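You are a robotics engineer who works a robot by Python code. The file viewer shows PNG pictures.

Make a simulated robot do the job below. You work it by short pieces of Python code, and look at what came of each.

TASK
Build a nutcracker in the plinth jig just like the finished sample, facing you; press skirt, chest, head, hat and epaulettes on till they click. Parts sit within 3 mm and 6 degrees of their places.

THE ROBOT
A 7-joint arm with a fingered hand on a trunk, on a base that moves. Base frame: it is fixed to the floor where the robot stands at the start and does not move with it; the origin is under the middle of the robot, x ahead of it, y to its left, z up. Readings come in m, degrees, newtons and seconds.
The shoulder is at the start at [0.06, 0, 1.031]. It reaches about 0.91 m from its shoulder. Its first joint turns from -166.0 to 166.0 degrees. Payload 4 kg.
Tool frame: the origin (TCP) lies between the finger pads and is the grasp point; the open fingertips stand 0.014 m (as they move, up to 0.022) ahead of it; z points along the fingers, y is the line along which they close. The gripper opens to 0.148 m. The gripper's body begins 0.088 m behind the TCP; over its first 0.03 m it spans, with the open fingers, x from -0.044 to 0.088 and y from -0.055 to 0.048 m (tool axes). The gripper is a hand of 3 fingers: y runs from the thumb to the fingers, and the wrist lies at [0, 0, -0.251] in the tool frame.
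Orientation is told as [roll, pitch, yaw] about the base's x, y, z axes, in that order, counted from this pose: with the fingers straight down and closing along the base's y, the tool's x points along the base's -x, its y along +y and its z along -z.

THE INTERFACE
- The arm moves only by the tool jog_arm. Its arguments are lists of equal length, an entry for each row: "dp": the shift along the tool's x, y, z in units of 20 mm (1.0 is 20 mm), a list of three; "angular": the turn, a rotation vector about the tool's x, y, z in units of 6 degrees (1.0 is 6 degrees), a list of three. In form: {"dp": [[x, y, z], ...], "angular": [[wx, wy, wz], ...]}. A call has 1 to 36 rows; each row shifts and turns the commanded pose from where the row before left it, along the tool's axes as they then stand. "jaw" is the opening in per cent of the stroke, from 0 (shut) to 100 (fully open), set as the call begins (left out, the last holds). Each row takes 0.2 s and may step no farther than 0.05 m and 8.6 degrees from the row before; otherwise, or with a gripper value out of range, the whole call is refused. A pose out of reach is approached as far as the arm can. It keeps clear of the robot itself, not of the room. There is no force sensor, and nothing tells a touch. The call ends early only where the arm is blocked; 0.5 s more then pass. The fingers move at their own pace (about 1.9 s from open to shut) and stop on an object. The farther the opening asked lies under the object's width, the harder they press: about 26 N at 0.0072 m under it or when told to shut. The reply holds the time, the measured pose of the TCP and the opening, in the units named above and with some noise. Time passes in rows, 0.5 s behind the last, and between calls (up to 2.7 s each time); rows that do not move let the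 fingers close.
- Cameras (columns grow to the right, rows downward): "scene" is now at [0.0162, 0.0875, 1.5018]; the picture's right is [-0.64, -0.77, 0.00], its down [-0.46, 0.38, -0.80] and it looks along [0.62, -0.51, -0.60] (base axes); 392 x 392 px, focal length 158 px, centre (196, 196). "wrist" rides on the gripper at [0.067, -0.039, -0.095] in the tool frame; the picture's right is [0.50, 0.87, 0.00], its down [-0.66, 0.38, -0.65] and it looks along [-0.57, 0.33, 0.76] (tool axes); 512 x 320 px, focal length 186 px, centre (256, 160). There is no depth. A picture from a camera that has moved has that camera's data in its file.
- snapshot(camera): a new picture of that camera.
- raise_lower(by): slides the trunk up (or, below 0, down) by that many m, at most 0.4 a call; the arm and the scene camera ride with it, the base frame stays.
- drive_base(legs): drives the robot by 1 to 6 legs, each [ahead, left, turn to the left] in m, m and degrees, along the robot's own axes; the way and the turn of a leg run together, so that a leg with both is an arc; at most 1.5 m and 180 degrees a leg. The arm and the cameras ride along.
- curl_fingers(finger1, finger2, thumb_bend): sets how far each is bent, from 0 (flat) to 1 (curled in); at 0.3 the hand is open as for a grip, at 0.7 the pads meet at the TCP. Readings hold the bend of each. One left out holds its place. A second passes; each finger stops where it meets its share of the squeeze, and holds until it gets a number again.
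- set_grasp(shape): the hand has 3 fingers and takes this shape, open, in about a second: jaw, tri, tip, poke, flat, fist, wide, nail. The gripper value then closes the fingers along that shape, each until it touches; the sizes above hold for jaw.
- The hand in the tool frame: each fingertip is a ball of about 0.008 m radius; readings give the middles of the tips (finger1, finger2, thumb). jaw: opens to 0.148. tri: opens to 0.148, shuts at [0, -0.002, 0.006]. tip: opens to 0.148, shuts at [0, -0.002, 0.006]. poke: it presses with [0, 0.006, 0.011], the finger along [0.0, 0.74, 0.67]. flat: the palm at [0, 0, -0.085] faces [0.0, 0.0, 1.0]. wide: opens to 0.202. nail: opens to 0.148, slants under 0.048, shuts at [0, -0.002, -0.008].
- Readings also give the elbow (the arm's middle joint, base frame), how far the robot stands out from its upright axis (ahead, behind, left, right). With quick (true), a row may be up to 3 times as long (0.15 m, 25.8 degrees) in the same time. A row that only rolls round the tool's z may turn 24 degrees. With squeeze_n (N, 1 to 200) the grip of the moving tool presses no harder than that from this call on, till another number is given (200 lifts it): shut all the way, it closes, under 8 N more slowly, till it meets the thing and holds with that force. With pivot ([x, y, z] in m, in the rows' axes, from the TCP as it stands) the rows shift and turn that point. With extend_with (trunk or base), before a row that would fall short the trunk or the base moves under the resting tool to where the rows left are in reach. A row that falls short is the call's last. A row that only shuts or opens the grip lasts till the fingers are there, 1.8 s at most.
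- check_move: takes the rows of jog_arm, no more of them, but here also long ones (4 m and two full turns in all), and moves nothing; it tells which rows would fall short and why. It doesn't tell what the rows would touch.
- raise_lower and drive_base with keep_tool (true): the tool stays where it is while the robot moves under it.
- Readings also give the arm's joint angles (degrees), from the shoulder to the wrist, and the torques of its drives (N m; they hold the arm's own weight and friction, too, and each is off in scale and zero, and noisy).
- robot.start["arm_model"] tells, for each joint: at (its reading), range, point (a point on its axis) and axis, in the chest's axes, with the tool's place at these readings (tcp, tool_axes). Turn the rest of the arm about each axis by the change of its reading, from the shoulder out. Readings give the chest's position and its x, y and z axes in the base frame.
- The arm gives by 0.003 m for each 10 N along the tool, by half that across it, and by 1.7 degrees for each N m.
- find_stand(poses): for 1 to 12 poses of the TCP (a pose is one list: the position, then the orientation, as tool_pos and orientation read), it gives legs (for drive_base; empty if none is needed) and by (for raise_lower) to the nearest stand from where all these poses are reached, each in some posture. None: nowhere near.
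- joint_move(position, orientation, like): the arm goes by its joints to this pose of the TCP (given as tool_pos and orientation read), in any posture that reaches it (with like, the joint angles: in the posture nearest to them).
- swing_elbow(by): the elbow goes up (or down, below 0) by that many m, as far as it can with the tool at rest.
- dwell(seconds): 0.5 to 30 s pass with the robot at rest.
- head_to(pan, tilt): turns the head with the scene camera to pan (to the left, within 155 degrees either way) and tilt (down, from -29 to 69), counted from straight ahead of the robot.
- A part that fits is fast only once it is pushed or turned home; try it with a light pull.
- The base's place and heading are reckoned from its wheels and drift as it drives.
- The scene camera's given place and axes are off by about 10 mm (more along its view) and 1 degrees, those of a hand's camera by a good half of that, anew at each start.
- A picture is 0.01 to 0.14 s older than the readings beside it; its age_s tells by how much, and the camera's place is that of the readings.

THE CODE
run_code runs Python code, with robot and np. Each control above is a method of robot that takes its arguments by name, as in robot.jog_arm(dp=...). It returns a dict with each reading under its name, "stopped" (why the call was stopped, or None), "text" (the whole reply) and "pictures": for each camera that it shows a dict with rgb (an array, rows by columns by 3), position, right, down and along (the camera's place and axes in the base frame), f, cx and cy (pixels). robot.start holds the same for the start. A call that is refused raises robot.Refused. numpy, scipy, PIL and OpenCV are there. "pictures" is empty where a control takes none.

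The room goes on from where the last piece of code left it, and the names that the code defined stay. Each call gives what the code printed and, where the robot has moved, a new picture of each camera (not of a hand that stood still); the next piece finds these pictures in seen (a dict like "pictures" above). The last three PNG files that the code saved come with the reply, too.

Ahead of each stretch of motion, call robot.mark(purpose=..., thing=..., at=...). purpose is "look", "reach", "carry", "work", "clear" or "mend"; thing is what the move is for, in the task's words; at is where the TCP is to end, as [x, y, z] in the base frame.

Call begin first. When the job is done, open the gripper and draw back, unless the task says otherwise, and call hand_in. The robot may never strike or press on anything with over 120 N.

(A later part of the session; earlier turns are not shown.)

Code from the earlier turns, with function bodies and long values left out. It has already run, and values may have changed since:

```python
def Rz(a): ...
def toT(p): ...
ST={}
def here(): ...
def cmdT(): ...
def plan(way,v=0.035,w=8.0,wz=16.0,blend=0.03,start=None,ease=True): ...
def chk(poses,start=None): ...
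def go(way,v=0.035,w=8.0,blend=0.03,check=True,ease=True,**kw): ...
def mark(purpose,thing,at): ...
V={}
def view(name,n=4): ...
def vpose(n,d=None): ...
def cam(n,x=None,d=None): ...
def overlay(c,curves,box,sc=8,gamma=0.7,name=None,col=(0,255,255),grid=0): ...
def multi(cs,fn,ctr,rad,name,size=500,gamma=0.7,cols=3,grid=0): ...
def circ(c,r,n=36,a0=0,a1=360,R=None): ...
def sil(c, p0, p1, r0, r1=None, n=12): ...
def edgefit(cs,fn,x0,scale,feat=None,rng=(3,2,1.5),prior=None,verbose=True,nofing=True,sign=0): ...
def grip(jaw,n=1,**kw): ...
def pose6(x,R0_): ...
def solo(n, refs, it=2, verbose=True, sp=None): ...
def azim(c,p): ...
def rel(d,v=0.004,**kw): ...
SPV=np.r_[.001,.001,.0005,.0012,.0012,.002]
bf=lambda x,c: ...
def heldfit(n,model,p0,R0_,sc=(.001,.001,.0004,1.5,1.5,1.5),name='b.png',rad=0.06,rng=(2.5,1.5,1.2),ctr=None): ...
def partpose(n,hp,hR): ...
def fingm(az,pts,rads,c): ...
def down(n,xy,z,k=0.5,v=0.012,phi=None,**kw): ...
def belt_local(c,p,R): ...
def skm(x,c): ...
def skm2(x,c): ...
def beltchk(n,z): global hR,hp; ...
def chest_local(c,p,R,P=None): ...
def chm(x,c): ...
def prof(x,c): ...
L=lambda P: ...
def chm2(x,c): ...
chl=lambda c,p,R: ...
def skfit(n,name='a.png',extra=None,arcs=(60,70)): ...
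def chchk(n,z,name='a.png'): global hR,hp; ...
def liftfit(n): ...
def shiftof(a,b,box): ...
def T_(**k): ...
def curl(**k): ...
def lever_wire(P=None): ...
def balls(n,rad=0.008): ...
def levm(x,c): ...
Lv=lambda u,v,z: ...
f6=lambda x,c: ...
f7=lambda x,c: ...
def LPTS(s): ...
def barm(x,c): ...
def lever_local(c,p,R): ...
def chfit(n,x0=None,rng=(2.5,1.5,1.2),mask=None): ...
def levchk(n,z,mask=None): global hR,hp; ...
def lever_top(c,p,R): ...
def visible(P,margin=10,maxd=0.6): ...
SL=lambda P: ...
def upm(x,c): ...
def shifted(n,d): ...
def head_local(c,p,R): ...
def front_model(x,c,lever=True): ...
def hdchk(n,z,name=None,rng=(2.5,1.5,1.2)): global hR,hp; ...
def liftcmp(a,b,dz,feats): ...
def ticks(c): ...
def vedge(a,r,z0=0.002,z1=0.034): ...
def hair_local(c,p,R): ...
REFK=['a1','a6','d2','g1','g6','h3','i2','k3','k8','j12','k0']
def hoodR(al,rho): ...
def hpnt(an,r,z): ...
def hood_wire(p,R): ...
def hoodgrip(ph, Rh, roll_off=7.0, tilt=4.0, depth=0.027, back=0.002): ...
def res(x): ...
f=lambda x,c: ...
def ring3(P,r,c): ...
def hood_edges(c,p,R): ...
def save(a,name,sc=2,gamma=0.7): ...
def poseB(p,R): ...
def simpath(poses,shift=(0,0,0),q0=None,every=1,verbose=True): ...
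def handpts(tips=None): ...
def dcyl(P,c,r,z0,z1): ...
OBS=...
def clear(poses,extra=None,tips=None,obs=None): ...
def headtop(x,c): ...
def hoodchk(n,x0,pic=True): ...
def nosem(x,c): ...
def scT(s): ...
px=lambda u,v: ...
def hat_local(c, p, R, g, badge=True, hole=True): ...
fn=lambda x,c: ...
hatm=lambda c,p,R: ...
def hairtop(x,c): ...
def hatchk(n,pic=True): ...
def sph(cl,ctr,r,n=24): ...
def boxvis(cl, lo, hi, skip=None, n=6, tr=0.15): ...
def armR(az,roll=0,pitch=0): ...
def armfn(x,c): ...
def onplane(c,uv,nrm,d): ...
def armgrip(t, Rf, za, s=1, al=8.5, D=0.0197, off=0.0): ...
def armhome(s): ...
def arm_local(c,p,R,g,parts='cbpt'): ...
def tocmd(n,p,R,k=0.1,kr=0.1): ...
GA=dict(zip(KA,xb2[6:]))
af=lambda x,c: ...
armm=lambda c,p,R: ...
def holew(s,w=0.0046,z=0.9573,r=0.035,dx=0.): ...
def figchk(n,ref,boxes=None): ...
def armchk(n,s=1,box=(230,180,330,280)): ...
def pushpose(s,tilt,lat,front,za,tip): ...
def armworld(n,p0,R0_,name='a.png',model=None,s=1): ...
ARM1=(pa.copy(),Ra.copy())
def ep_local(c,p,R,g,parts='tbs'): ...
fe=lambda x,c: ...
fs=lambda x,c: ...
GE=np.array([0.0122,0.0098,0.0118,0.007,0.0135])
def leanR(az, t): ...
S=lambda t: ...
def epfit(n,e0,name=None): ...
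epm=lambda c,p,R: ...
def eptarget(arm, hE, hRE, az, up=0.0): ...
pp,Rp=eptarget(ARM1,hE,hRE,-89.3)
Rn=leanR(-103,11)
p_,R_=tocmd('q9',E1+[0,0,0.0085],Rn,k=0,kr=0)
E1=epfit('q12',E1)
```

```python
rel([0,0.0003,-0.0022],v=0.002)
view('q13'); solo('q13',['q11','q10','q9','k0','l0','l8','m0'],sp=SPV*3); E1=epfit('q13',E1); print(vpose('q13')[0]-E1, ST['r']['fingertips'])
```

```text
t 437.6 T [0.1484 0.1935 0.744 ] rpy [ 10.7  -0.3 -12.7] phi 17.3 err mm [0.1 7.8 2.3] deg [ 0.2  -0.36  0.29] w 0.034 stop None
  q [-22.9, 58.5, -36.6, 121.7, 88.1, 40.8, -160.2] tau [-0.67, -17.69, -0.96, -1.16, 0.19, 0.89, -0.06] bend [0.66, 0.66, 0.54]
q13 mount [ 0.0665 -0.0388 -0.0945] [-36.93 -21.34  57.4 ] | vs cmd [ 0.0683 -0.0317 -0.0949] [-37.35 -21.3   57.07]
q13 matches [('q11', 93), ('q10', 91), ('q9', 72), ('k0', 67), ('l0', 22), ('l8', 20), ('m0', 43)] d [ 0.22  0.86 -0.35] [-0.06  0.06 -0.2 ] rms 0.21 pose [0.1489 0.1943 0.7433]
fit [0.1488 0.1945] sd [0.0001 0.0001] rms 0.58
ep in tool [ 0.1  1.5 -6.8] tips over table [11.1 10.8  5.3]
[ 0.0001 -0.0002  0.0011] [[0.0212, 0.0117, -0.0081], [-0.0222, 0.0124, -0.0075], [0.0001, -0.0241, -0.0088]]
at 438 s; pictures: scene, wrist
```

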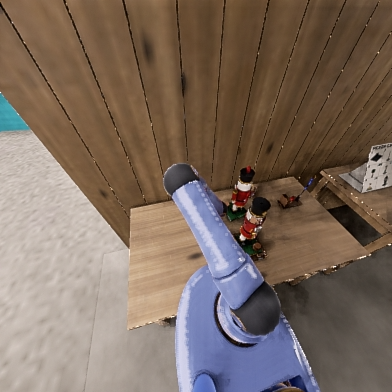

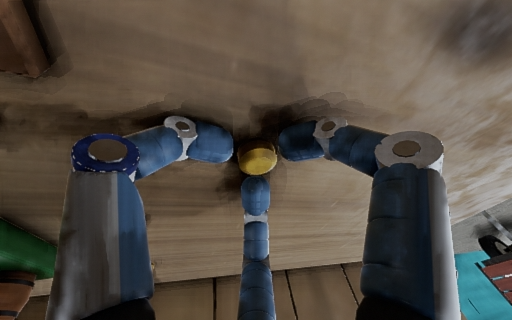

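```python
grip(0,squeeze_n=5)
view('q14')
mark('carry','epaulette',pp)
rel([0,0,0.02],v=0.006)
view('q15')
ept=lambda c,p,R:ep_local(c,p,R,GE,'tbs')
for n in('q14','q15'):
    hE,hRE=heldfit(n,ept,np.array([0,-0.0003,0.0012]),Rn.T@Rz(-13),sc=(.002,.002,.002,6,6,.01),name='a.png' if n=='q14' else 'b.png',rad=0.035,rng=(4,2.5,1.5),ctr=[0,0,-0.005])
    T=np.array(V[n]['r']['fingertips']); print(T,'tips in ep frame',np.round((T-hE)@hRE*1e3,1).tolist(),'axis in tool',hRE[:,2])
```

```text
t 439.0 T [0.1506 0.195  0.7424] rpy [ 11.   -0.1 -12.6] phi 17.4 err mm [2.3 9.3 0.7] deg [ 0.54 -0.23  0.39] w 0.0223 stop None
  q [-22.7, 58.6, -36.4, 121.7, 88.3, 41.0, -160.5] tau [-0.01, -18.14, -2.23, -1.2, -0.04, 0.07, -0.04] bend [0.71, 0.71, 0.57]
  tips [[0.0158, 0.0088, -0.0092], [-0.0148, 0.0083, -0.0082], [0.0, -0.0187, -0.0098]]
q14 mount [ 0.0683 -0.0378 -0.0937] [-37.05 -21.52  57.33] | vs cmd [ 0.0679 -0.0297 -0.0922] [-37.64 -21.12  57.08]
t 440.3 T [0.148  0.1941 0.7611] rpy [ 11.1  -0.2 -12.9] phi 17.1 err mm [-0.3  8.4 -0.6] deg [ 0.61 -0.35  0.09] w 0.0204 stop None
  q [-24.2, 56.2, -38.8, 123.1, 85.7, 42.2, -158.6] tau [0.1, -18.98, -2.53, -1.95, -0.08, 0.37, -0.02] bend [0.71, 0.71, 0.57]
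q15 mount [ 0.0661 -0.0379 -0.0948] [-36.95 -21.3   57.21] | vs cmd [ 0.0685 -0.0313 -0.092 ] [-37.67 -21.09  57.21]
fit [-0.0013 -0.001   0.0014 -1.0803 -0.0034 -0.    ] sd [0.0007 0.0004 0.0008 0.8781 0.7705 0.01  ] rms 0.37
[[ 0.0158  0.0088 -0.0092]
 [-0.0148  0.0083 -0.0082]
 [ 0.     -0.0187 -0.0098]] tips in ep frame [[-17.1, 7.8, 12.2], [13.5, 7.5, 11.1], [-1.3, -19.4, 8.0]] axis in tool [ 0.0001  0.1723 -0.9851]
fit [-0.0006 -0.0024  0.0039  2.2858 -0.0126 -0.    ] sd [0.0004 0.0003 0.0005 0.8566 0.8519 0.01  ] rms 0.4
[[ 0.0143  0.0077 -0.0087]
 [-0.0148  0.0083 -0.0082]
 [ 0.     -0.0191 -0.0094]] tips in ep frame [[-14.9, 7.0, 14.6], [14.2, 7.7, 14.3], [-0.6, -19.3, 9.1]] axis in tool [ 0.0002  0.2298 -0.9732]
at 440 s; pictures: scene, wrist, a.png, b.png
```

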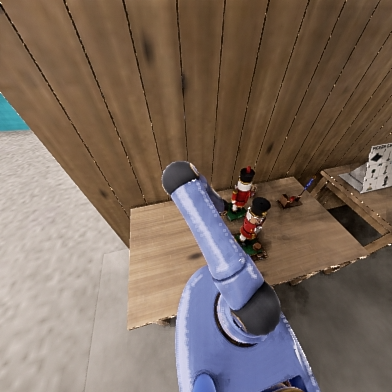

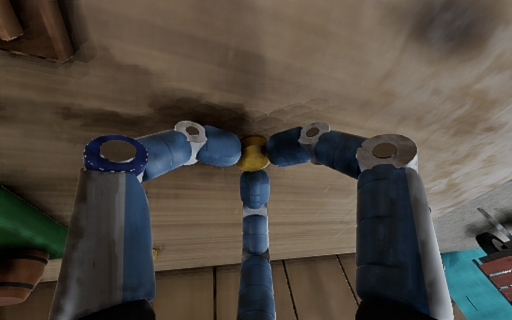

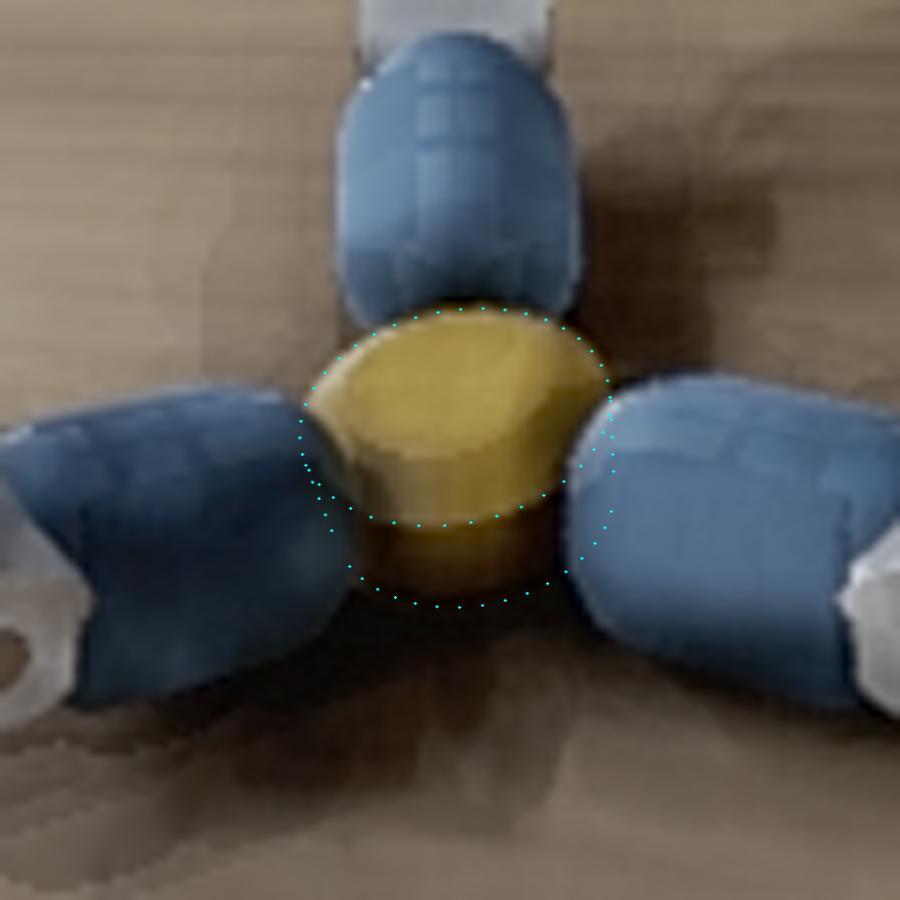

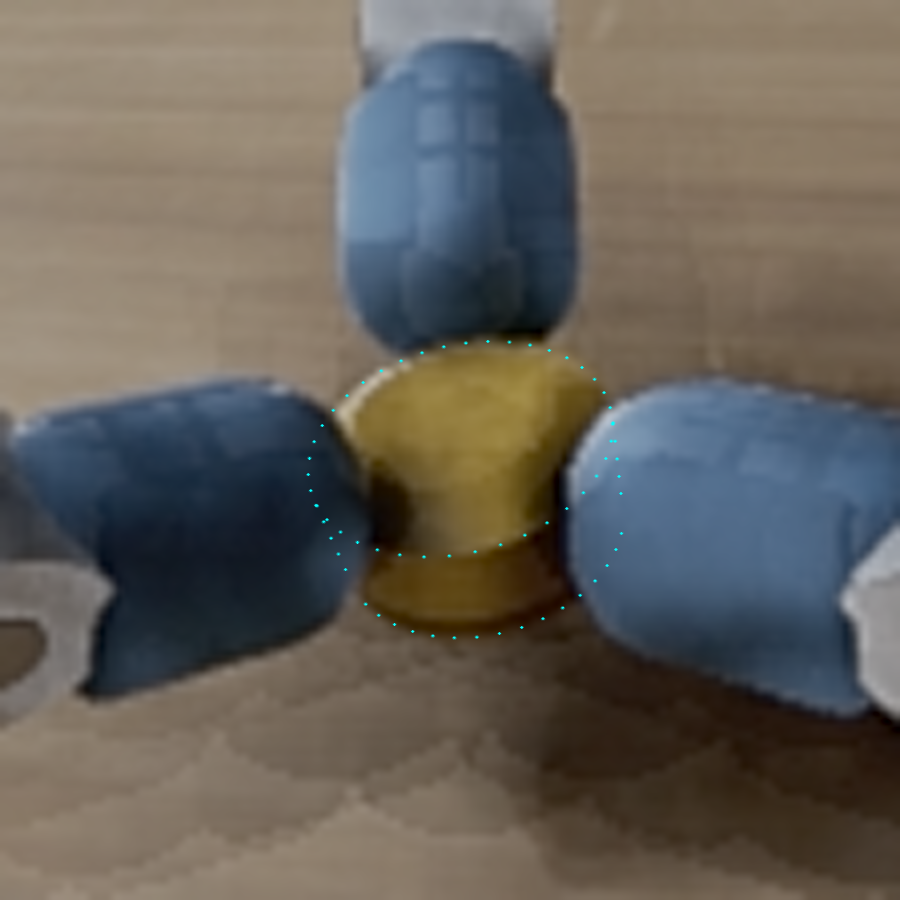

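```python
mark('mend','epaulette',E1+[0,0,0.001])
rel([0,0,-0.015],v=0.006)
grip(23)
Rn=leanR(-103,5)
view('q16'); solo('q16',['q11','q10','q9','k0','l0','l8','m0'],sp=SPV*3); E1=epfit('q16',E1+[0,-0.001,0],'a.png')
```

```text
t 441.6 T [0.149  0.1928 0.746 ] rpy [ 11.   -0.2 -12.7] phi 17.3 err mm [ 0.7  7.1 -0.7] deg [ 0.51 -0.33  0.29] w 0.0206 stop None
  q [-23.0, 58.4, -37.2, 121.9, 87.9, 41.6, -160.2] tau [0.08, -19.18, -2.42, -1.83, 0.08, 0.34, -0.07] bend [0.71, 0.71, 0.57]
t 442.8 T [0.1491 0.1929 0.746 ] rpy [ 11.   -0.2 -12.7] phi 17.3 err mm [ 0.8  7.2 -0.7] deg [ 0.51 -0.33  0.29] w 0.0331 stop None
  q [-23.0, 58.4, -37.2, 121.9, 87.9, 41.6, -160.3] tau [-0.14, -19.72, -2.56, -1.52, 0.0, 0.28, -0.04] bend [0.66, 0.66, 0.54]
  tips [[0.0212, 0.0116, -0.0081], [-0.0209, 0.0119, -0.0087], [-0.0004, -0.0251, -0.008]]
q16 mount [ 0.0663 -0.0372 -0.0949] [-36.98 -21.34  57.36] | vs cmd [ 0.0671 -0.0316 -0.0923] [-37.62 -21.08  57.15]
q16 matches [('q11', 89), ('q10', 91), ('q9', 72), ('k0', 71), ('l0', 21), ('l8', 21), ('m0', 43)] d [-0.47  0.75  0.04] [ 0.    0.   -0.22] rms 0.24 pose [0.1492 0.1943 0.7461]
fit [0.1485 0.192 ] sd [0.0001 0.0001] rms 0.52
ep in tool [ 0.1 -1.5 -4.5] tips over table [13.9 14.7  6.9]
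at 443 s; pictures: scene, wrist, a.png
```

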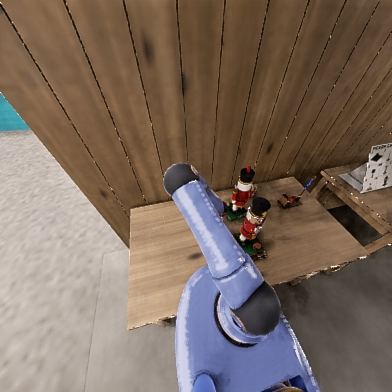

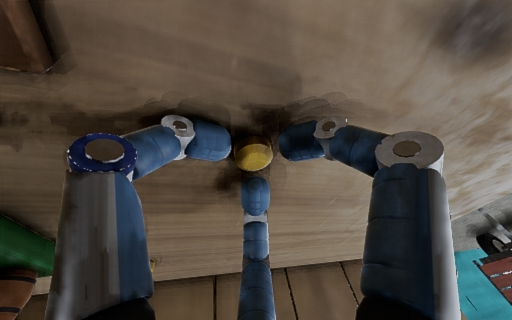

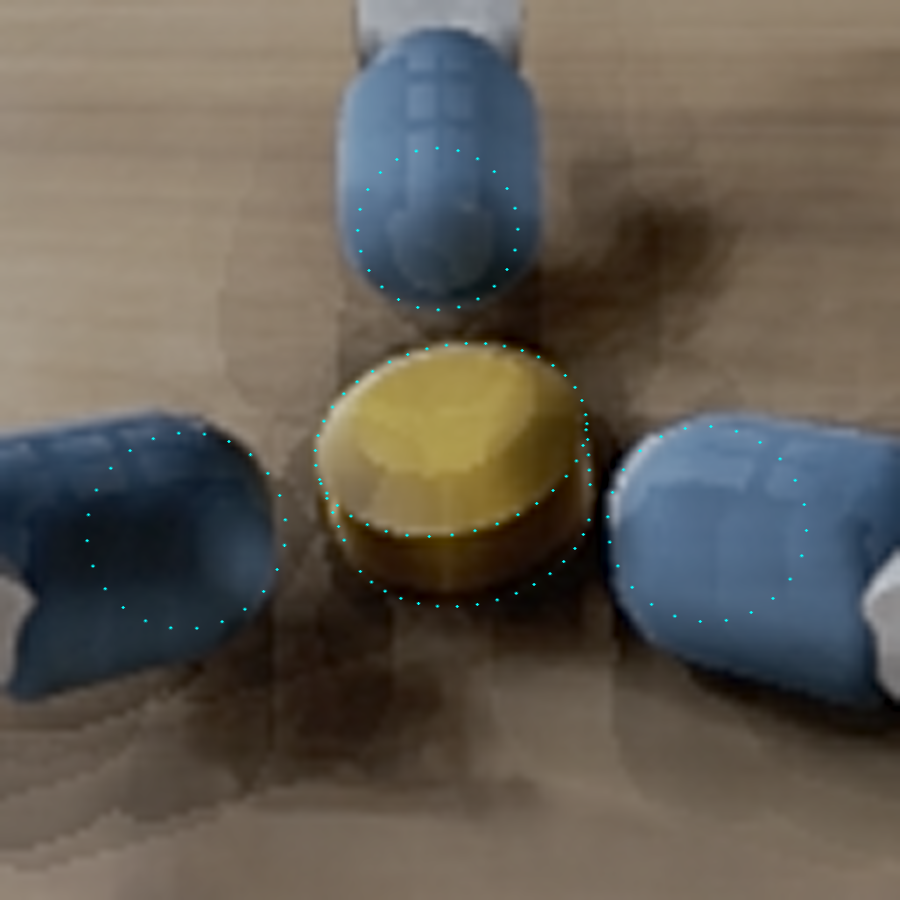

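```python
Rn=leanR(-103,4.5)
p_,R_=tocmd('q16',E1+[0,0,0.0063]-Rn@[0,0,-0.0083],Rn,k=0,kr=0)
go([(p_+[0,0,0.003],R_),(p_,R_)],v=0.002,w=2,blend=0.0005)
view('q17'); solo('q17',['q11','q10','q9','q16','k0','l0','l8','m0'],sp=SPV*3); E1=epfit('q17',E1,'a.png'); print(vpose('q17')[0]-E1, ST['r']['fingertips'])
```

```text
t 444.5 T [0.1485 0.1916 0.7401] rpy [  4.5   0.  -12.7] phi 17.3 err mm [ 0.7  7.6 -0.8] deg [ 0.51 -0.34  0.38] w 0.0338 stop None
  q [-28.1, 59.4, -38.5, 121.3, 84.7, 36.9, -153.0] tau [-0.41, -18.4, -2.14, -1.54, 0.01, 0.31, 0.0] bend [0.66, 0.66, 0.54]
q17 mount [ 0.0671 -0.038  -0.0961] [-36.83 -21.3   57.52] | vs cmd [ 0.0682 -0.032  -0.0941] [-37.51 -21.05  57.22]
q17 matches [('q11', 87), ('q10', 84), ('q9', 68), ('q16', 87), ('k0', 69), ('l0', 23), ('l8', 18), ('m0', 43)] d [-0.24  0.29  0.77] [ 0.04 -0.07 -0.15] rms 0.17 pose [0.1482 0.1922 0.7413]
fit [0.1485 0.1921] sd [0.0001 0.0001] rms 0.48
ep in tool [-0.3  0.7 -8.9] tips over table [8.1 8.7 5.1]
[-0.0003  0.0001 -0.0009] [[0.0212, 0.0116, -0.0081], [-0.0209, 0.0119, -0.0087], [-0.0004, -0.0251, -0.008]]
at 444 s; pictures: scene, wrist, a.png
```

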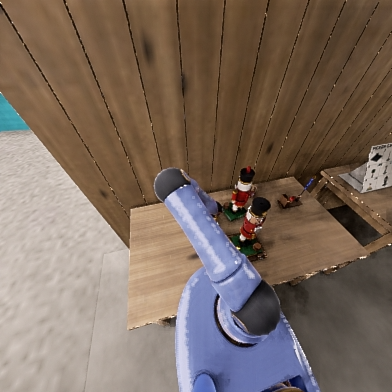

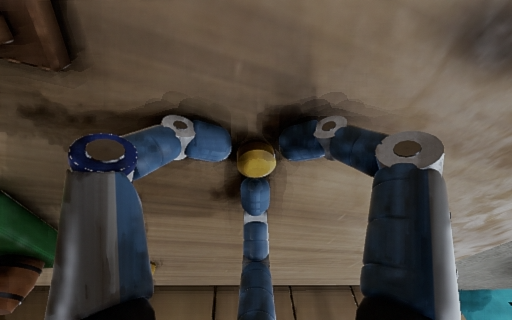

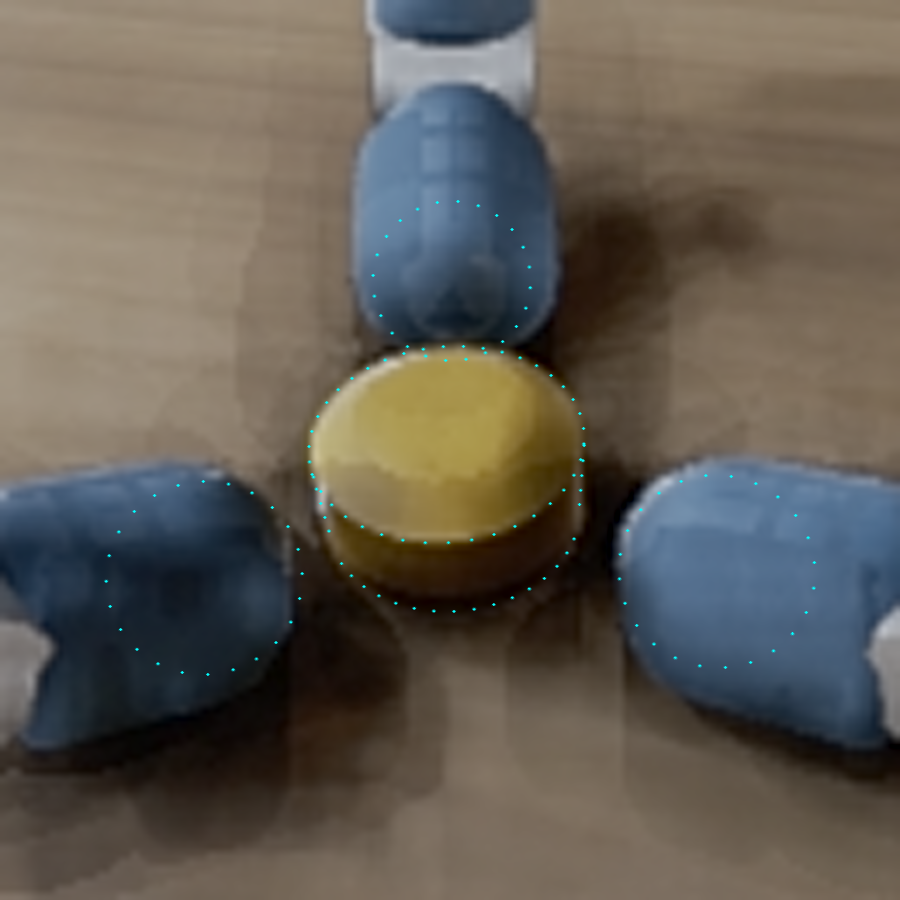

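```python
rel([0,0,-0.0016],v=0.002)
grip(0,squeeze_n=5)
view('q18')
mark('carry','epaulette',pp)
rel([0,0,0.022],v=0.006)
view('q19')
for n in('q18','q19'):
    hE,hRE=heldfit(n,ept,np.array([0,0,-0.002]),Rn.T@Rz(-13),sc=(.002,.002,.002,5,5,.01),name='a.png' if n=='q18' else 'b.png',rad=0.035,rng=(4,2.5,1.5),ctr=[0,0,-0.005])
    T=np.array(V[n]['r']['fingertips']); print(T,'tips in ep frame',np.round((T-hE)@hRE*1e3,1).tolist(),'axis in tool',hRE[:,2])
```

```text
t 445.1 T [0.1486 0.1919 0.7396] rpy [  4.4   0.  -12.8] phi 17.2 err mm [0.8 7.8 0.3] deg [ 0.42 -0.32  0.28] w 0.0347 stop None
  q [-28.2, 59.5, -38.4, 121.2, 84.7, 36.7, -152.7] tau [-1.05, -18.39, -1.49, -1.76, 0.1, 0.8, -0.02] bend [0.66, 0.66, 0.54]
t 446.4 T [0.1479 0.1931 0.7399] rpy [  4.6  -0.1 -12.7] phi 17.3 err mm [0.1 9.1 0.6] deg [ 0.59 -0.46  0.38] w 0.0223 stop None
  q [-28.1, 59.6, -38.2, 121.1, 84.9, 36.7, -153.0] tau [-0.02, -18.98, -2.37, -1.36, 0.05, 0.33, -0.06] bend [0.71, 0.71, 0.56]
  tips [[0.0153, 0.0086, -0.0092], [-0.0157, 0.0081, -0.0083], [0.0001, -0.0194, -0.0102]]
q18 mount [ 0.0657 -0.0384 -0.0949] [-36.91 -21.2   57.38] | vs cmd [ 0.0678 -0.0311 -0.0941] [-37.72 -20.98  57.08]
t 447.9 T [0.1502 0.1923 0.7615] rpy [  4.7   0.  -12.7] phi 17.3 err mm [2.5 8.2 0.2] deg [ 0.71 -0.39  0.38] w 0.0214 stop None
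  q [-30.1, 56.9, -41.2, 122.4, 81.4, 38.5, -150.3] tau [-0.43, -19.63, -3.01, -1.52, -0.12, 0.1, -0.02] bend [0.71, 0.7, 0.57]
q19 mount [ 0.0679 -0.0381 -0.0956] [-36.92 -21.33  57.34] | vs cmd [ 0.0675 -0.0313 -0.0945] [-37.77 -20.99  57.1 ]
fit [-0.0007 -0.0014 -0.0022 -1.3584 -0.332   0.    ] sd [0.0007 0.0004 0.0007 1.0815 0.8567 0.01  ] rms 0.18
[[ 0.0153  0.0086 -0.0092]
 [-0.0157  0.0081 -0.0083]
 [ 0.0001 -0.0194 -0.0102]] tips in ep frame [[-16.0, 9.6, 7.7], [15.0, 9.2, 6.6], [-0.8, -18.4, 7.1]] axis in tool [ 0.0058  0.0548 -0.9985]
fit [-0.0003 -0.0013 -0.0017 -2.2276  1.01   -0.    ] sd [0.0003 0.0002 0.0004 0.9718 0.663  0.01  ] rms 0.29
[[ 0.0153  0.0086 -0.0092]
 [-0.0159  0.0083 -0.008 ]
 [-0.0004 -0.0191 -0.0082]] tips in ep frame [[-15.7, 9.6, 7.6], [15.5, 9.3, 7.0], [-0.0, -18.0, 5.8]] axis in tool [-0.0176  0.0397 -0.9991]
at 448 s; pictures: scene, wrist, a.png, b.png
```

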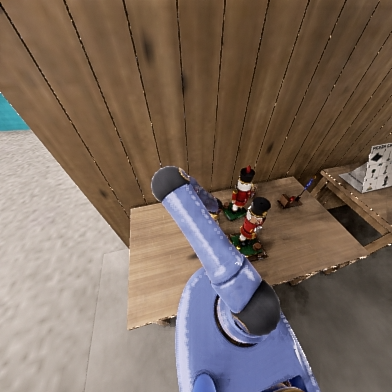

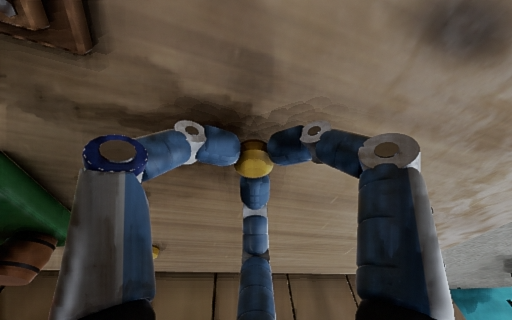

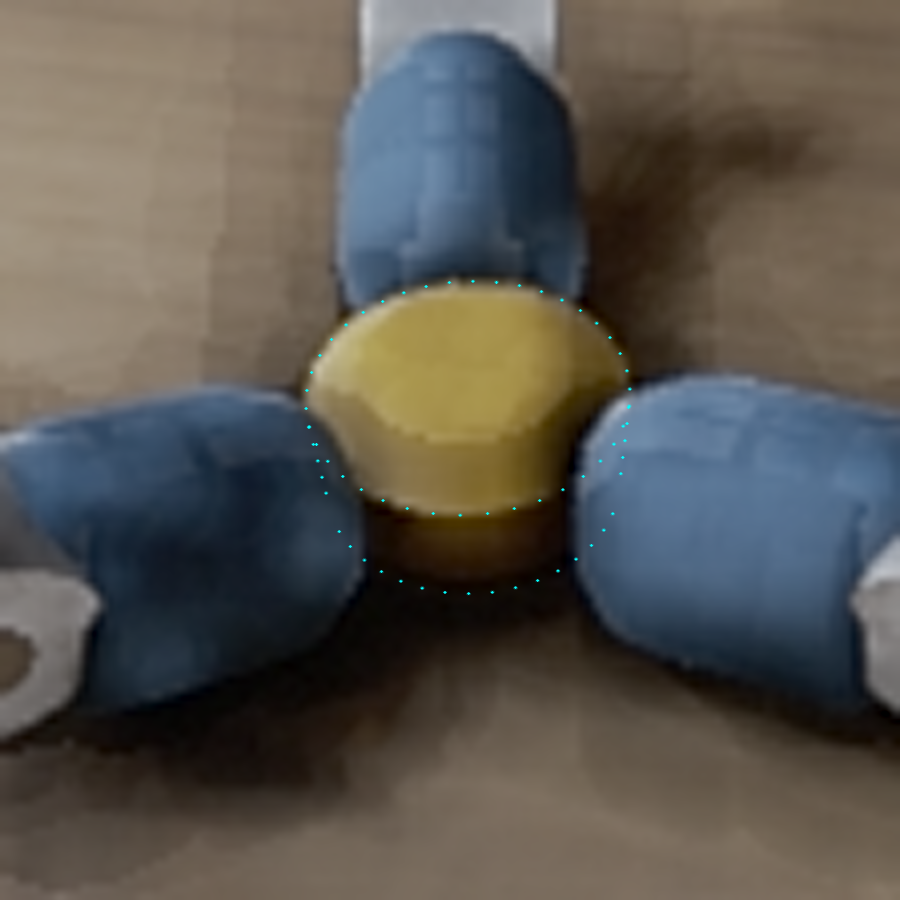

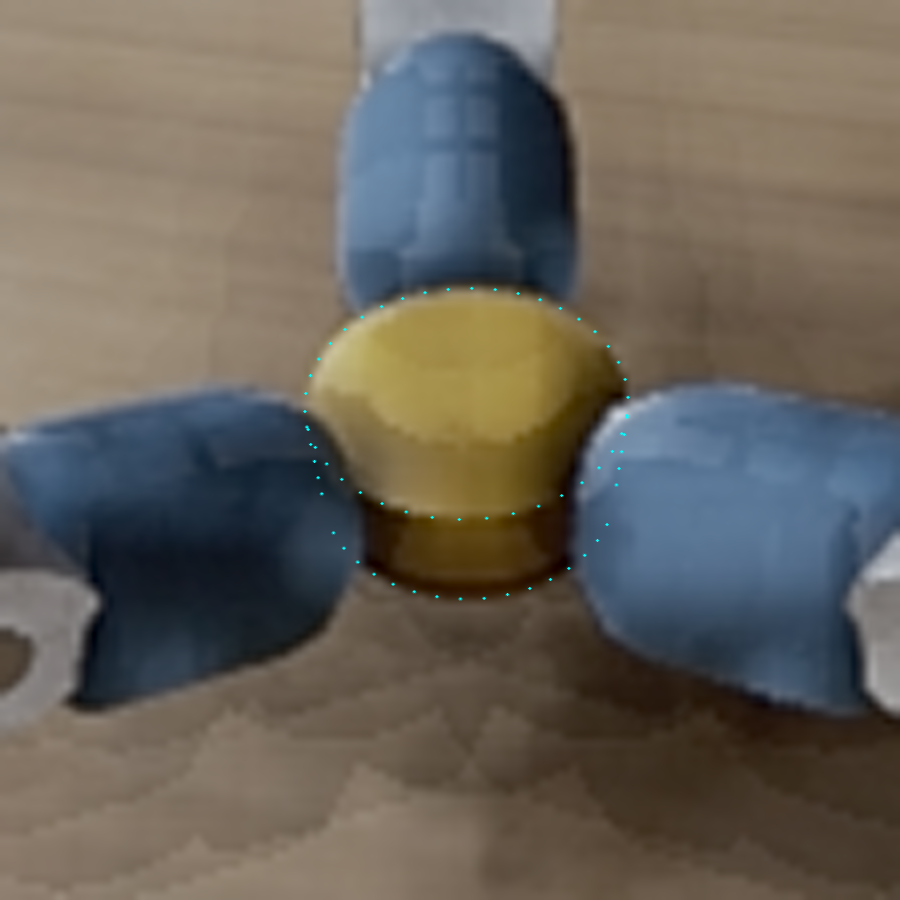

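```python
print(ST['r']['time_s'],ST['r']['fingertips'],hE,hRE[:,2])
Rp=leanR(-89.3,22.5); top1=ARM1[0]+ARM1[1][:,2]*0.0122
pp=top1+[0,0,0.0037]-Rp@hE
c0,R1=cmdT(); hv=pp+[0,-0.027,0.018]
way2=[(c0+[-0.003,0.006,0.10],R1),((0.125,0.18,1.10),leanR(-97,8)),((0.07,0.035,1.165),leanR(-92,13)),((0.057,-0.085,1.13),leanR(-89.3,19)),(hv+[0,-0.006,0.04],Rp),(hv,Rp)]
ps2=plan(way2,v=0.03,w=6); print(len(ps2),chk(ps2)); clear(ps2)
mark('carry','epaulette',pp)
go(way2,v=0.03,w=6); print('elbow',toT(np.array(ST['r']['elbow'])),ST['r']['fingertips'])
view('r0'); solo('r0',REFK+['n5','n10','o6','o11','p9'],sp=SPV*3)
h,hr=heldfit('r0',ept,hE,hRE,sc=(.001,.001,.001,4,4,.01),name=None,rng=(3,2,1.5)); print((h-hE)*1e3,hr[:,2])
c=cam('r0'); p_,R_=partpose('r0',h,hr)
overlay(c,ept(c,p_,R_)+arm_local(c,*ARM1,GA,'ct'),(190,120,320,250),8,name='a.png');
```

```text
447.9 [[0.0153, 0.0086, -0.0092], [-0.0159, 0.0083, -0.008], [-0.0004, -0.0191, -0.0082]] [-0.0003 -0.0013 -0.0017] [-0.0176  0.0397 -0.9991]
28 every row is in reach
   body (0.0315, 27, [-0.016, 0.008, -0.008])
   head (0.0241, 27, [0.029, 0.016, -0.012])
   beard (0.0403, 27, [0.029, 0.016, -0.012])
   handle (0.0412, 27, [-0.03, 0.016, -0.012])
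   sample (0.08, 27, [-0.041, 0.021, -0.035])
   sample top (0.1041, 27, [-0.041, 0.021, -0.035])
   hat (0.0271, 26, [0.029, 0.016, -0.012])
   arm1 (0.0174, 27, [-0.016, 0.008, -0.008])
   jig (0.0507, 0, [-0.001, -0.046, -0.035])
t 453.9 T [ 0.0582 -0.0493  0.9838] rpy [23.  -0.2  0.7] phi 30.7 err mm [ 0.8  6.5 -5.6] deg [ 0.5  -0.19  0.03] w 0.0224 stop None
  q [-83.6, -42.0, -118.6, 104.1, -19.1, 69.8, -118.7] tau [0.17, 17.56, 3.21, -4.32, 0.31, 0.21, -0.03] bend [0.71, 0.71, 0.56]
elbow [-0.215  -0.0337  1.351 ] [[0.0163, 0.0072, -0.0078], [-0.016, 0.0071, -0.0083], [-0.0005, -0.0192, -0.0098]]
r0 mount [ 0.0666 -0.0377 -0.0956] [-36.95 -21.36  57.23] | vs cmd [ 0.0659 -0.0348 -0.0873] [-37.51 -21.23  57.2 ]
r0 matches [('a1', 44), ('a6', 72), ('d2', 71), ('g1', 19), ('g6', 53), ('h3', 43), ('i2', 23), ('k3', 30), ('k8', 33), ('j12', 27), ('k0', 29), ('n5', 30), ('n10', 33), ('o6', 31), ('o11', 44), ('p9', 92)] d [-2.42  1.2   0.39] [-0.01  0.02 -0.23] rms 0.12 pose [ 0.056  -0.0477  0.9846]
fit [-0.0003 -0.0016 -0.0027  0.8671 -1.4252 -0.    ] sd [0.0004 0.0002 0.0004 0.9517 0.8053 0.01  ] rms 0.49
[ 0.0074 -0.3116 -0.9942] [ 0.0072  0.0548 -0.9985]
at 454 s; pictures: scene, wrist, a.png
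```

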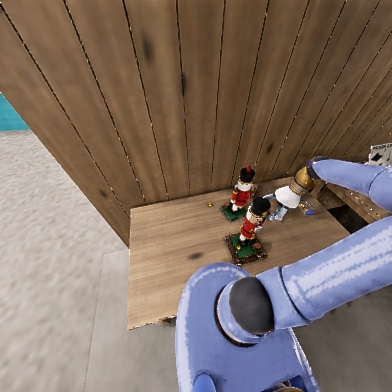

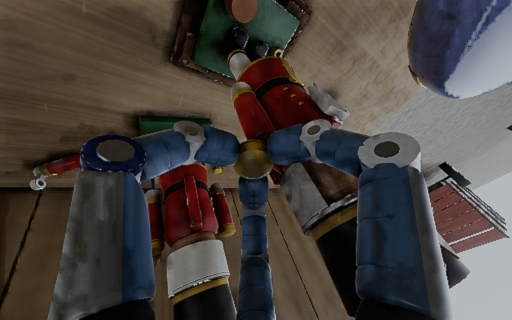

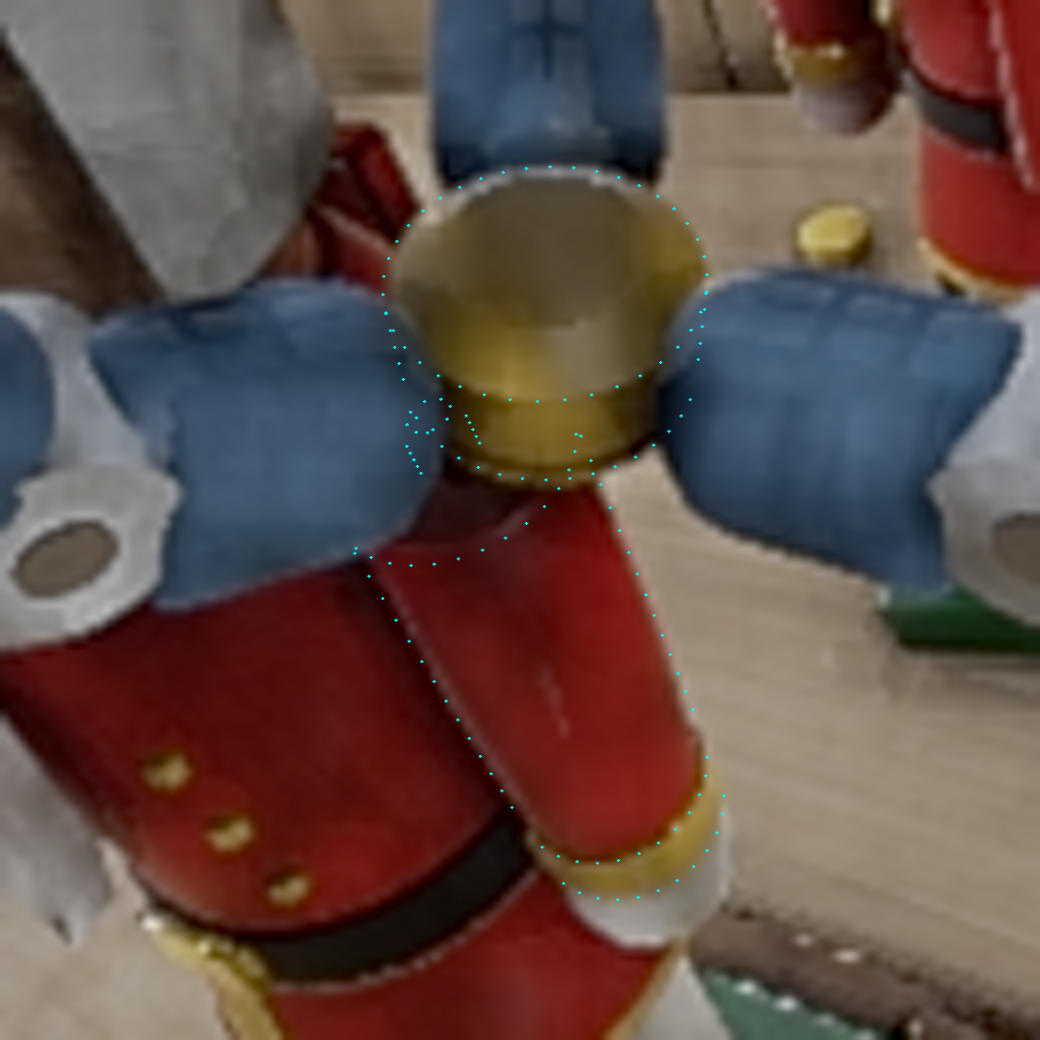

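```python
c=cam('r0'); pt,Rt=vpose('r0')
print(pt,cmdT()[0],here()[0])
pe=pt+Rt@hE; Re=Rt@hRE
print('ep base centre',pe,'axis',Re[:,2])
save(V['r0']['rgb'],'a.png',2)
multi([c],lambda c:ep_local(c,pe,Re,GE,'tbs')+arm_local(c,ARM1[0],ARM1[1],GA),top1+[0,-0.008,0.008],0.05,'b.png',size=900)
```

```text
[ 0.056  -0.0477  0.9846] [ 0.0574 -0.0558  0.9894] [ 0.0582 -0.0493  0.9838]
ep base centre [ 0.0563 -0.0495  0.9857] axis [ 0.017  -0.3531  0.9354]
at 454 s; pictures: a.png, b.png
```

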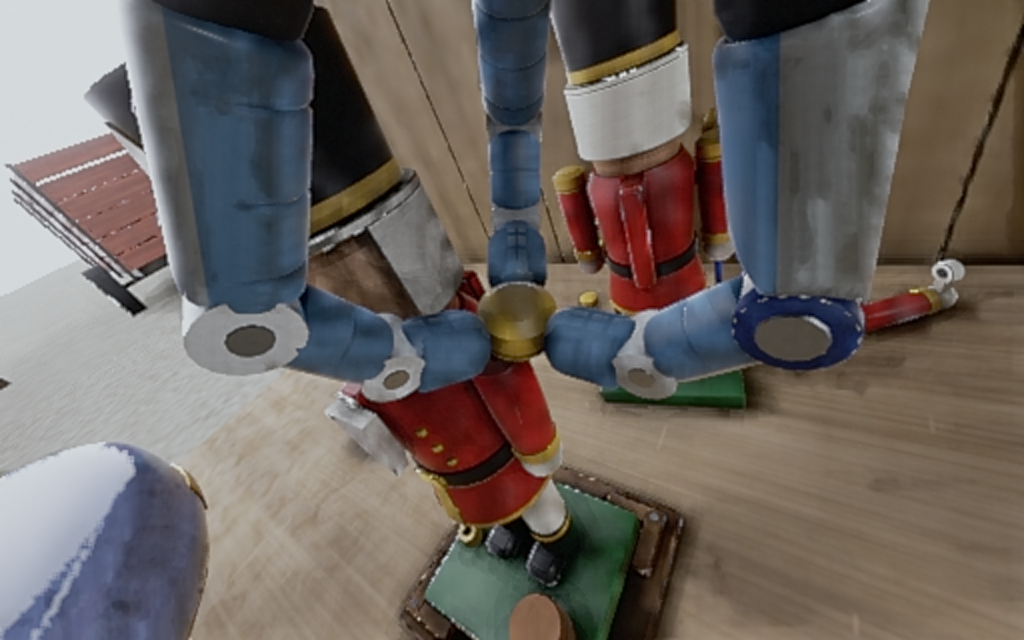

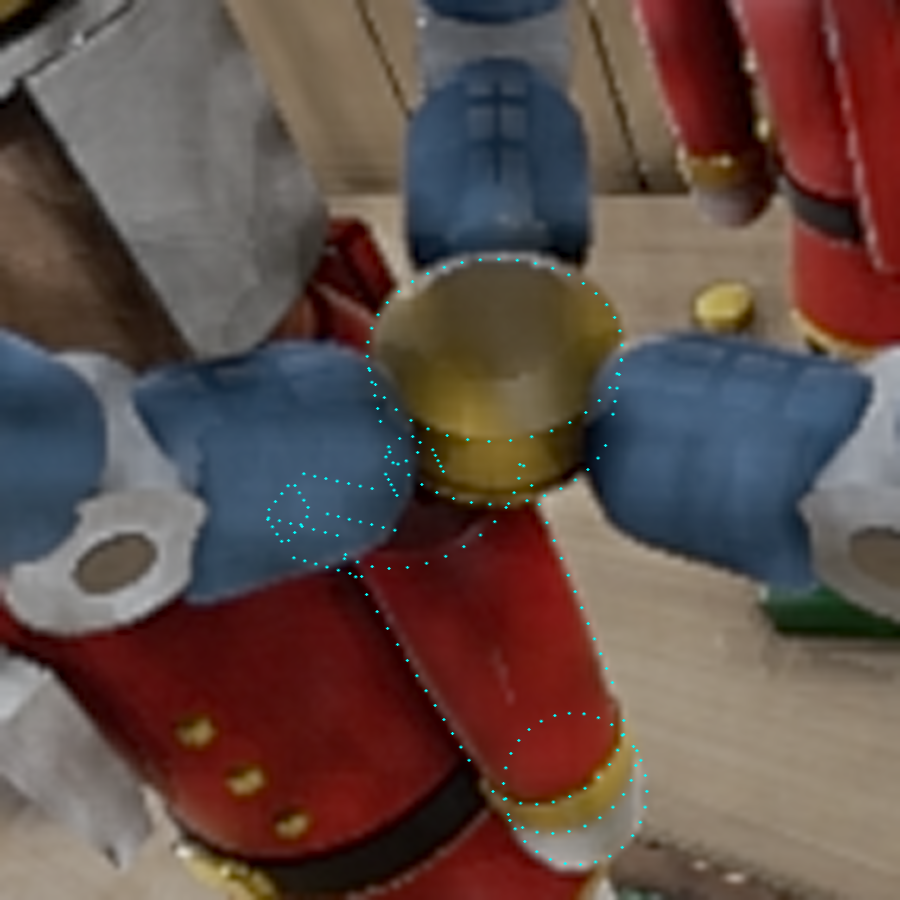

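```python
print(OBS.keys())
tips=np.array(V['r0']['r']['fingertips']); print(tips)
for lean in (22.5,24):
  Rq=leanR(-89.3,lean)
  for dz in (0.0105,0.0037):
    q=top1+[0,0,dz]-Rq@hE
    print(lean,dz,q); clear([(q,Rq)],tips=tips)
```

```text
dict_keys(['body', 'head', 'beard', 'handle', 'sample', 'sample top', 'hat', 'arm1', 'jig'])
[[ 0.0163  0.0072 -0.0078]
 [-0.016   0.0071 -0.0083]
 [-0.0005 -0.0192 -0.0098]]
22.5 0.0105 [ 0.0574 -0.0288  0.9782]
   body (0.0049, 0, [0.016, 0.007, -0.008])
   head (0.0023, 0, [-0.016, 0.007, -0.008])
   beard (0.0135, 0, [0.031, 0.014, -0.012])
   handle (0.0141, 0, [-0.031, 0.014, -0.012])
   sample (0.0738, 0, [-0.042, 0.018, -0.035])
   sample top (0.1009, 0, [-0.042, 0.018, -0.035])
   hat (-0.0005, 0, [0.0, 0.04, -0.098])
   arm1 (-0.0013, 0, [-0.0, -0.019, -0.01])
   jig (0.1949, 0, [-0.001, -0.035, -0.012])
22.5 0.0037 [ 0.0574 -0.0288  0.9714]
   body (0.001, 0, [0.016, 0.007, -0.008])
   head (0.0023, 0, [-0.016, 0.007, -0.008])
   beard (0.0131, 0, [0.031, 0.014, -0.012])
   handle (0.0137, 0, [-0.031, 0.014, -0.012])
   sample (0.0726, 0, [-0.042, 0.018, -0.035])
   sample top (0.1009, 0, [-0.042, 0.018, -0.035])
   hat (-0.0006, 0, [0.0, 0.04, -0.098])
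   arm1 (-0.0032, 0, [-0.016, 0.007, -0.008])
   jig (0.1881, 0, [-0.001, -0.035, -0.012])
24 0.0105 [ 0.0574 -0.0288  0.9783]
   body (0.0051, 0, [0.016, 0.007, -0.008])
   head (0.0026, 0, [-0.016, 0.007, -0.008])
   beard (0.0139, 0, [0.031, 0.014, -0.012])
   handle (0.0145, 0, [-0.031, 0.014, -0.012])
   sample (0.0738, 0, [-0.042, 0.018, -0.035])
   sample top (0.1009, 0, [-0.042, 0.018, -0.035])
   hat (0.0022, 0, [0.0, 0.04, -0.098])
   arm1 (-0.0015, 0, [-0.0, -0.019, -0.01])
   jig (0.1939, 0, [-0.001, -0.035, -0.012])
24 0.0037 [ 0.0574 -0.0288  0.9715]
   body (0.0012, 0, [0.016, 0.007, -0.008])
   head (0.0026, 0, [-0.016, 0.007, -0.008])
   beard (0.0135, 0, [0.031, 0.014, -0.012])
   handle (0.0141, 0, [-0.031, 0.014, -0.012])
   sample (0.0726, 0, [-0.042, 0.018, -0.035])
   sample top (0.1009, 0, [-0.042, 0.018, -0.035])
   hat (0.0022, 0, [0.0, 0.04, -0.098])
   arm1 (-0.0031, 0, [-0.016, 0.007, -0.008])
   jig (0.1871, 0, [-0.001, -0.035, -0.012])
at 454 s; pictures: none, as the robot has not moved
```

```python
Rp=leanR(-89.3,23.0)
q=top1+[0,-0.001,0.0108]-Rp@hE
mark('carry','epaulette',q-[0,0,0.007])
pc,Rc=tocmd('r0',q,Rp,k=0.05,kr=0.1)
print(pc,cmdT()[0])
go([(pc,Rc)],v=0.006)
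view('r1'); solo('r1',REFK+['n5','n10','o6','o11','p9','r0'],sp=SPV*3)
hE1,hRE1=heldfit('r1',ept,hE,hRE,name=None); print(hE1,hRE1[:,2])
c=cam('r1'); pt,Rt=vpose('r1'); pe=pt+Rt@hE1; Re=Rt@hRE1
print('ep base - top1',(pe-top1)*1e3,'axis',Re[:,2])
multi([c],lambda c:ep_local(c,pe,Re,GE,'tbs')+arm_local(c,ARM1[0],ARM1[1],GA,'cbt'),top1+[0,0,-0.005],0.06,'b.png',size=1000)
```

```text
[ 0.0587 -0.0375  0.9831] [ 0.0574 -0.0558  0.9894]
t 455.2 T [ 0.0592 -0.0309  0.9805] rpy [22.9 -0.2  1.3] phi 31.3 err mm [ 0.5  6.6 -2.6] deg [ 0.32 -0.4   0.47] w 0.022 stop None
  q [-83.5, -41.1, -117.5, 107.3, -19.0, 67.5, -117.3] tau [-0.06, 16.44, 3.04, -4.55, 0.28, 0.31, -0.06] bend [0.71, 0.71, 0.56]
r1 mount [ 0.0658 -0.0377 -0.0949] [-36.98 -21.37  57.3 ] | vs cmd [ 0.0651 -0.0338 -0.0895] [-37.44 -21.18  56.76]
r1 matches [('a1', 43), ('a6', 64), ('d2', 68), ('g1', 18), ('g6', 52), ('h3', 45), ('i2', 19), ('k3', 25), ('k8', 31), ('j12', 23), ('k0', 31), ('n5', 25), ('n10', 30), ('o6', 22), ('o11', 39), ('p9', 82), ('r0', 81)] d [-2.87  0.44 -0.07] [-0.05 -0.05 -0.27] rms 0.12 pose [ 0.0569 -0.0299  0.9806]
fit [-0.0008 -0.0014 -0.002   0.4343 -1.0619 -0.0624] sd [0.0003 0.0002 0.0003 0.7265 0.5885 1.4934] rms 0.58
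[-0.0008 -0.0015 -0.002 ] [ 0.001   0.0472 -0.9989]
ep base - top1 [ 0.0307 -1.3729 13.0812] axis [ 0.0007 -0.3442  0.9389]
at 455 s; pictures: scene, wrist, b.png
```

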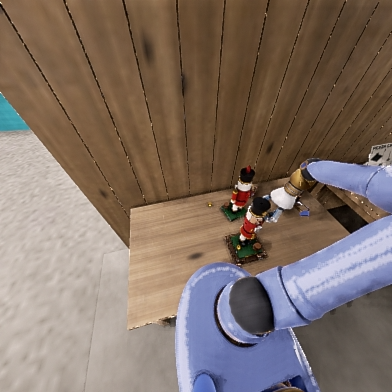

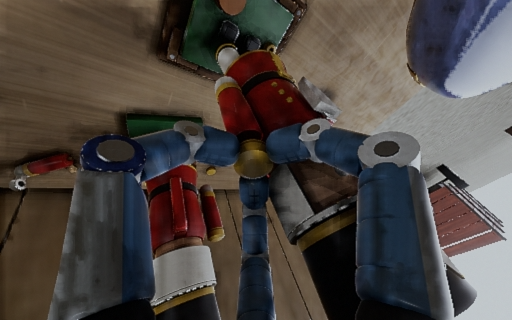

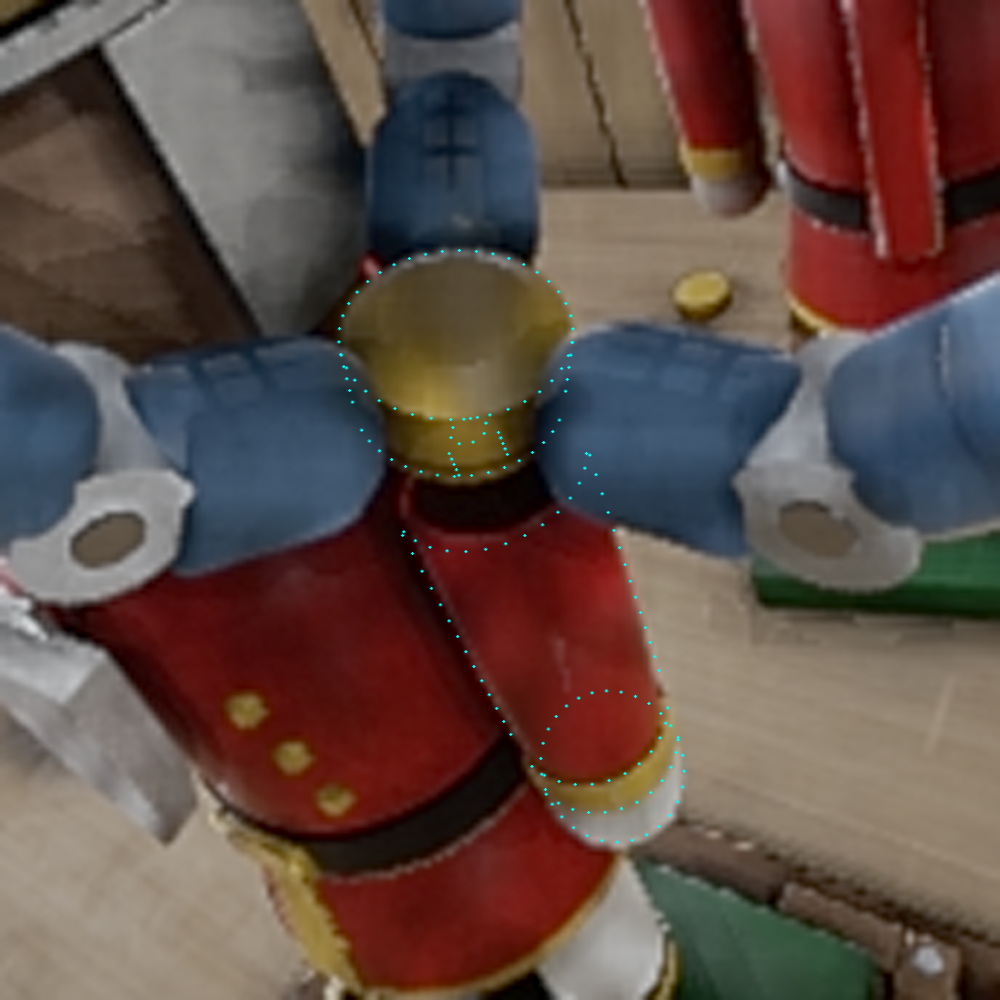

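```python
def armtop(c,p,R):
    cl={'position':R.T@(c['position']-p)}; a=azim(cl,[0,0]); g=GA
    out=sil(cl,[0,0,g['zc1']+0.004],[0,0,g['zt']-0.012],g['r0'],g['r'],n=14)
    out+=[circ([0,0,g['zc1']],g['rc'],12,a-65,a+65),circ([0,0,g['zc0']],g['rc'],12,a-65,a+65),sph(cl,[0,0,g['zb']],g['rb'],30)]
    return [q@R.T+p for q in out]
print(GA)
for ns in (['r1'],['r0'],['r0','r1']):
    x=edgefit([cam(n) for n in ns],lambda x,c:armtop(c,*pose6(x,ARM1[1])),np.r_[ARM1[0],0,0,0],(.001,.001,.0007,1,1,1),rng=(2.5,1.5,1.2))
    p_,R_=pose6(x,ARM1[1]); print(ns,(p_+R_@[0,0,GA['zt']]-top1)*1e3)
multi([c],lambda c:arm_local(c,p_,R_,GA,'cb'),top1+[0,0,-0.005],0.035,'b.png',size=1000,gamma=0.5)
multi([c],lambda c:[],top1+[0,0,-0.005],0.035,'a.png',size=1000,gamma=0.5)
```

```text
{'r': np.float64(0.012224094695133704), 'zt': np.float64(0.012268143501667095), 'zc1': np.float64(-0.03969095266051947), 'zc0': np.float64(-0.04767340446703776), 'rc': np.float64(0.011709493861078588), 'zb': np.float64(-0.055498238370165265), 'rb': np.float64(0.01102105822554734), 'pw': np.float64(0.00419510700980356), 'pl': np.float64(0.02948032389541542), 'tr': np.float64(0.003112320903039724), 'tl': np.float64(0.018968501379601013), 'r0': np.float64(0.011721304451178166), 'ch': np.float64(0.0013367068223489806)}
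fit [ 0.0591 -0.0292  0.9558 -0.6878  1.8572  0.0622] sd [0.0003 0.0003 0.0005 0.3115 0.2885 0.9995] rms 0.61
['r1'] [ 1.5633  1.0637 -0.7287]
fit [ 0.0589 -0.029   0.9558 -0.7611  1.5312  0.0489] sd [0.0003 0.0004 0.0005 0.4078 0.3072 0.9995] rms 0.61
['r0'] [ 1.3203  1.2595 -0.6736]
fit [ 0.0592 -0.0289  0.9556 -0.9242  1.9326  0.0619] sd [0.0002 0.0003 0.0004 0.2591 0.2197 0.9995] rms 0.61
['r0', 'r1'] [ 1.7305  1.455  -0.8983]
at 455 s; pictures: b.png, a.png
```

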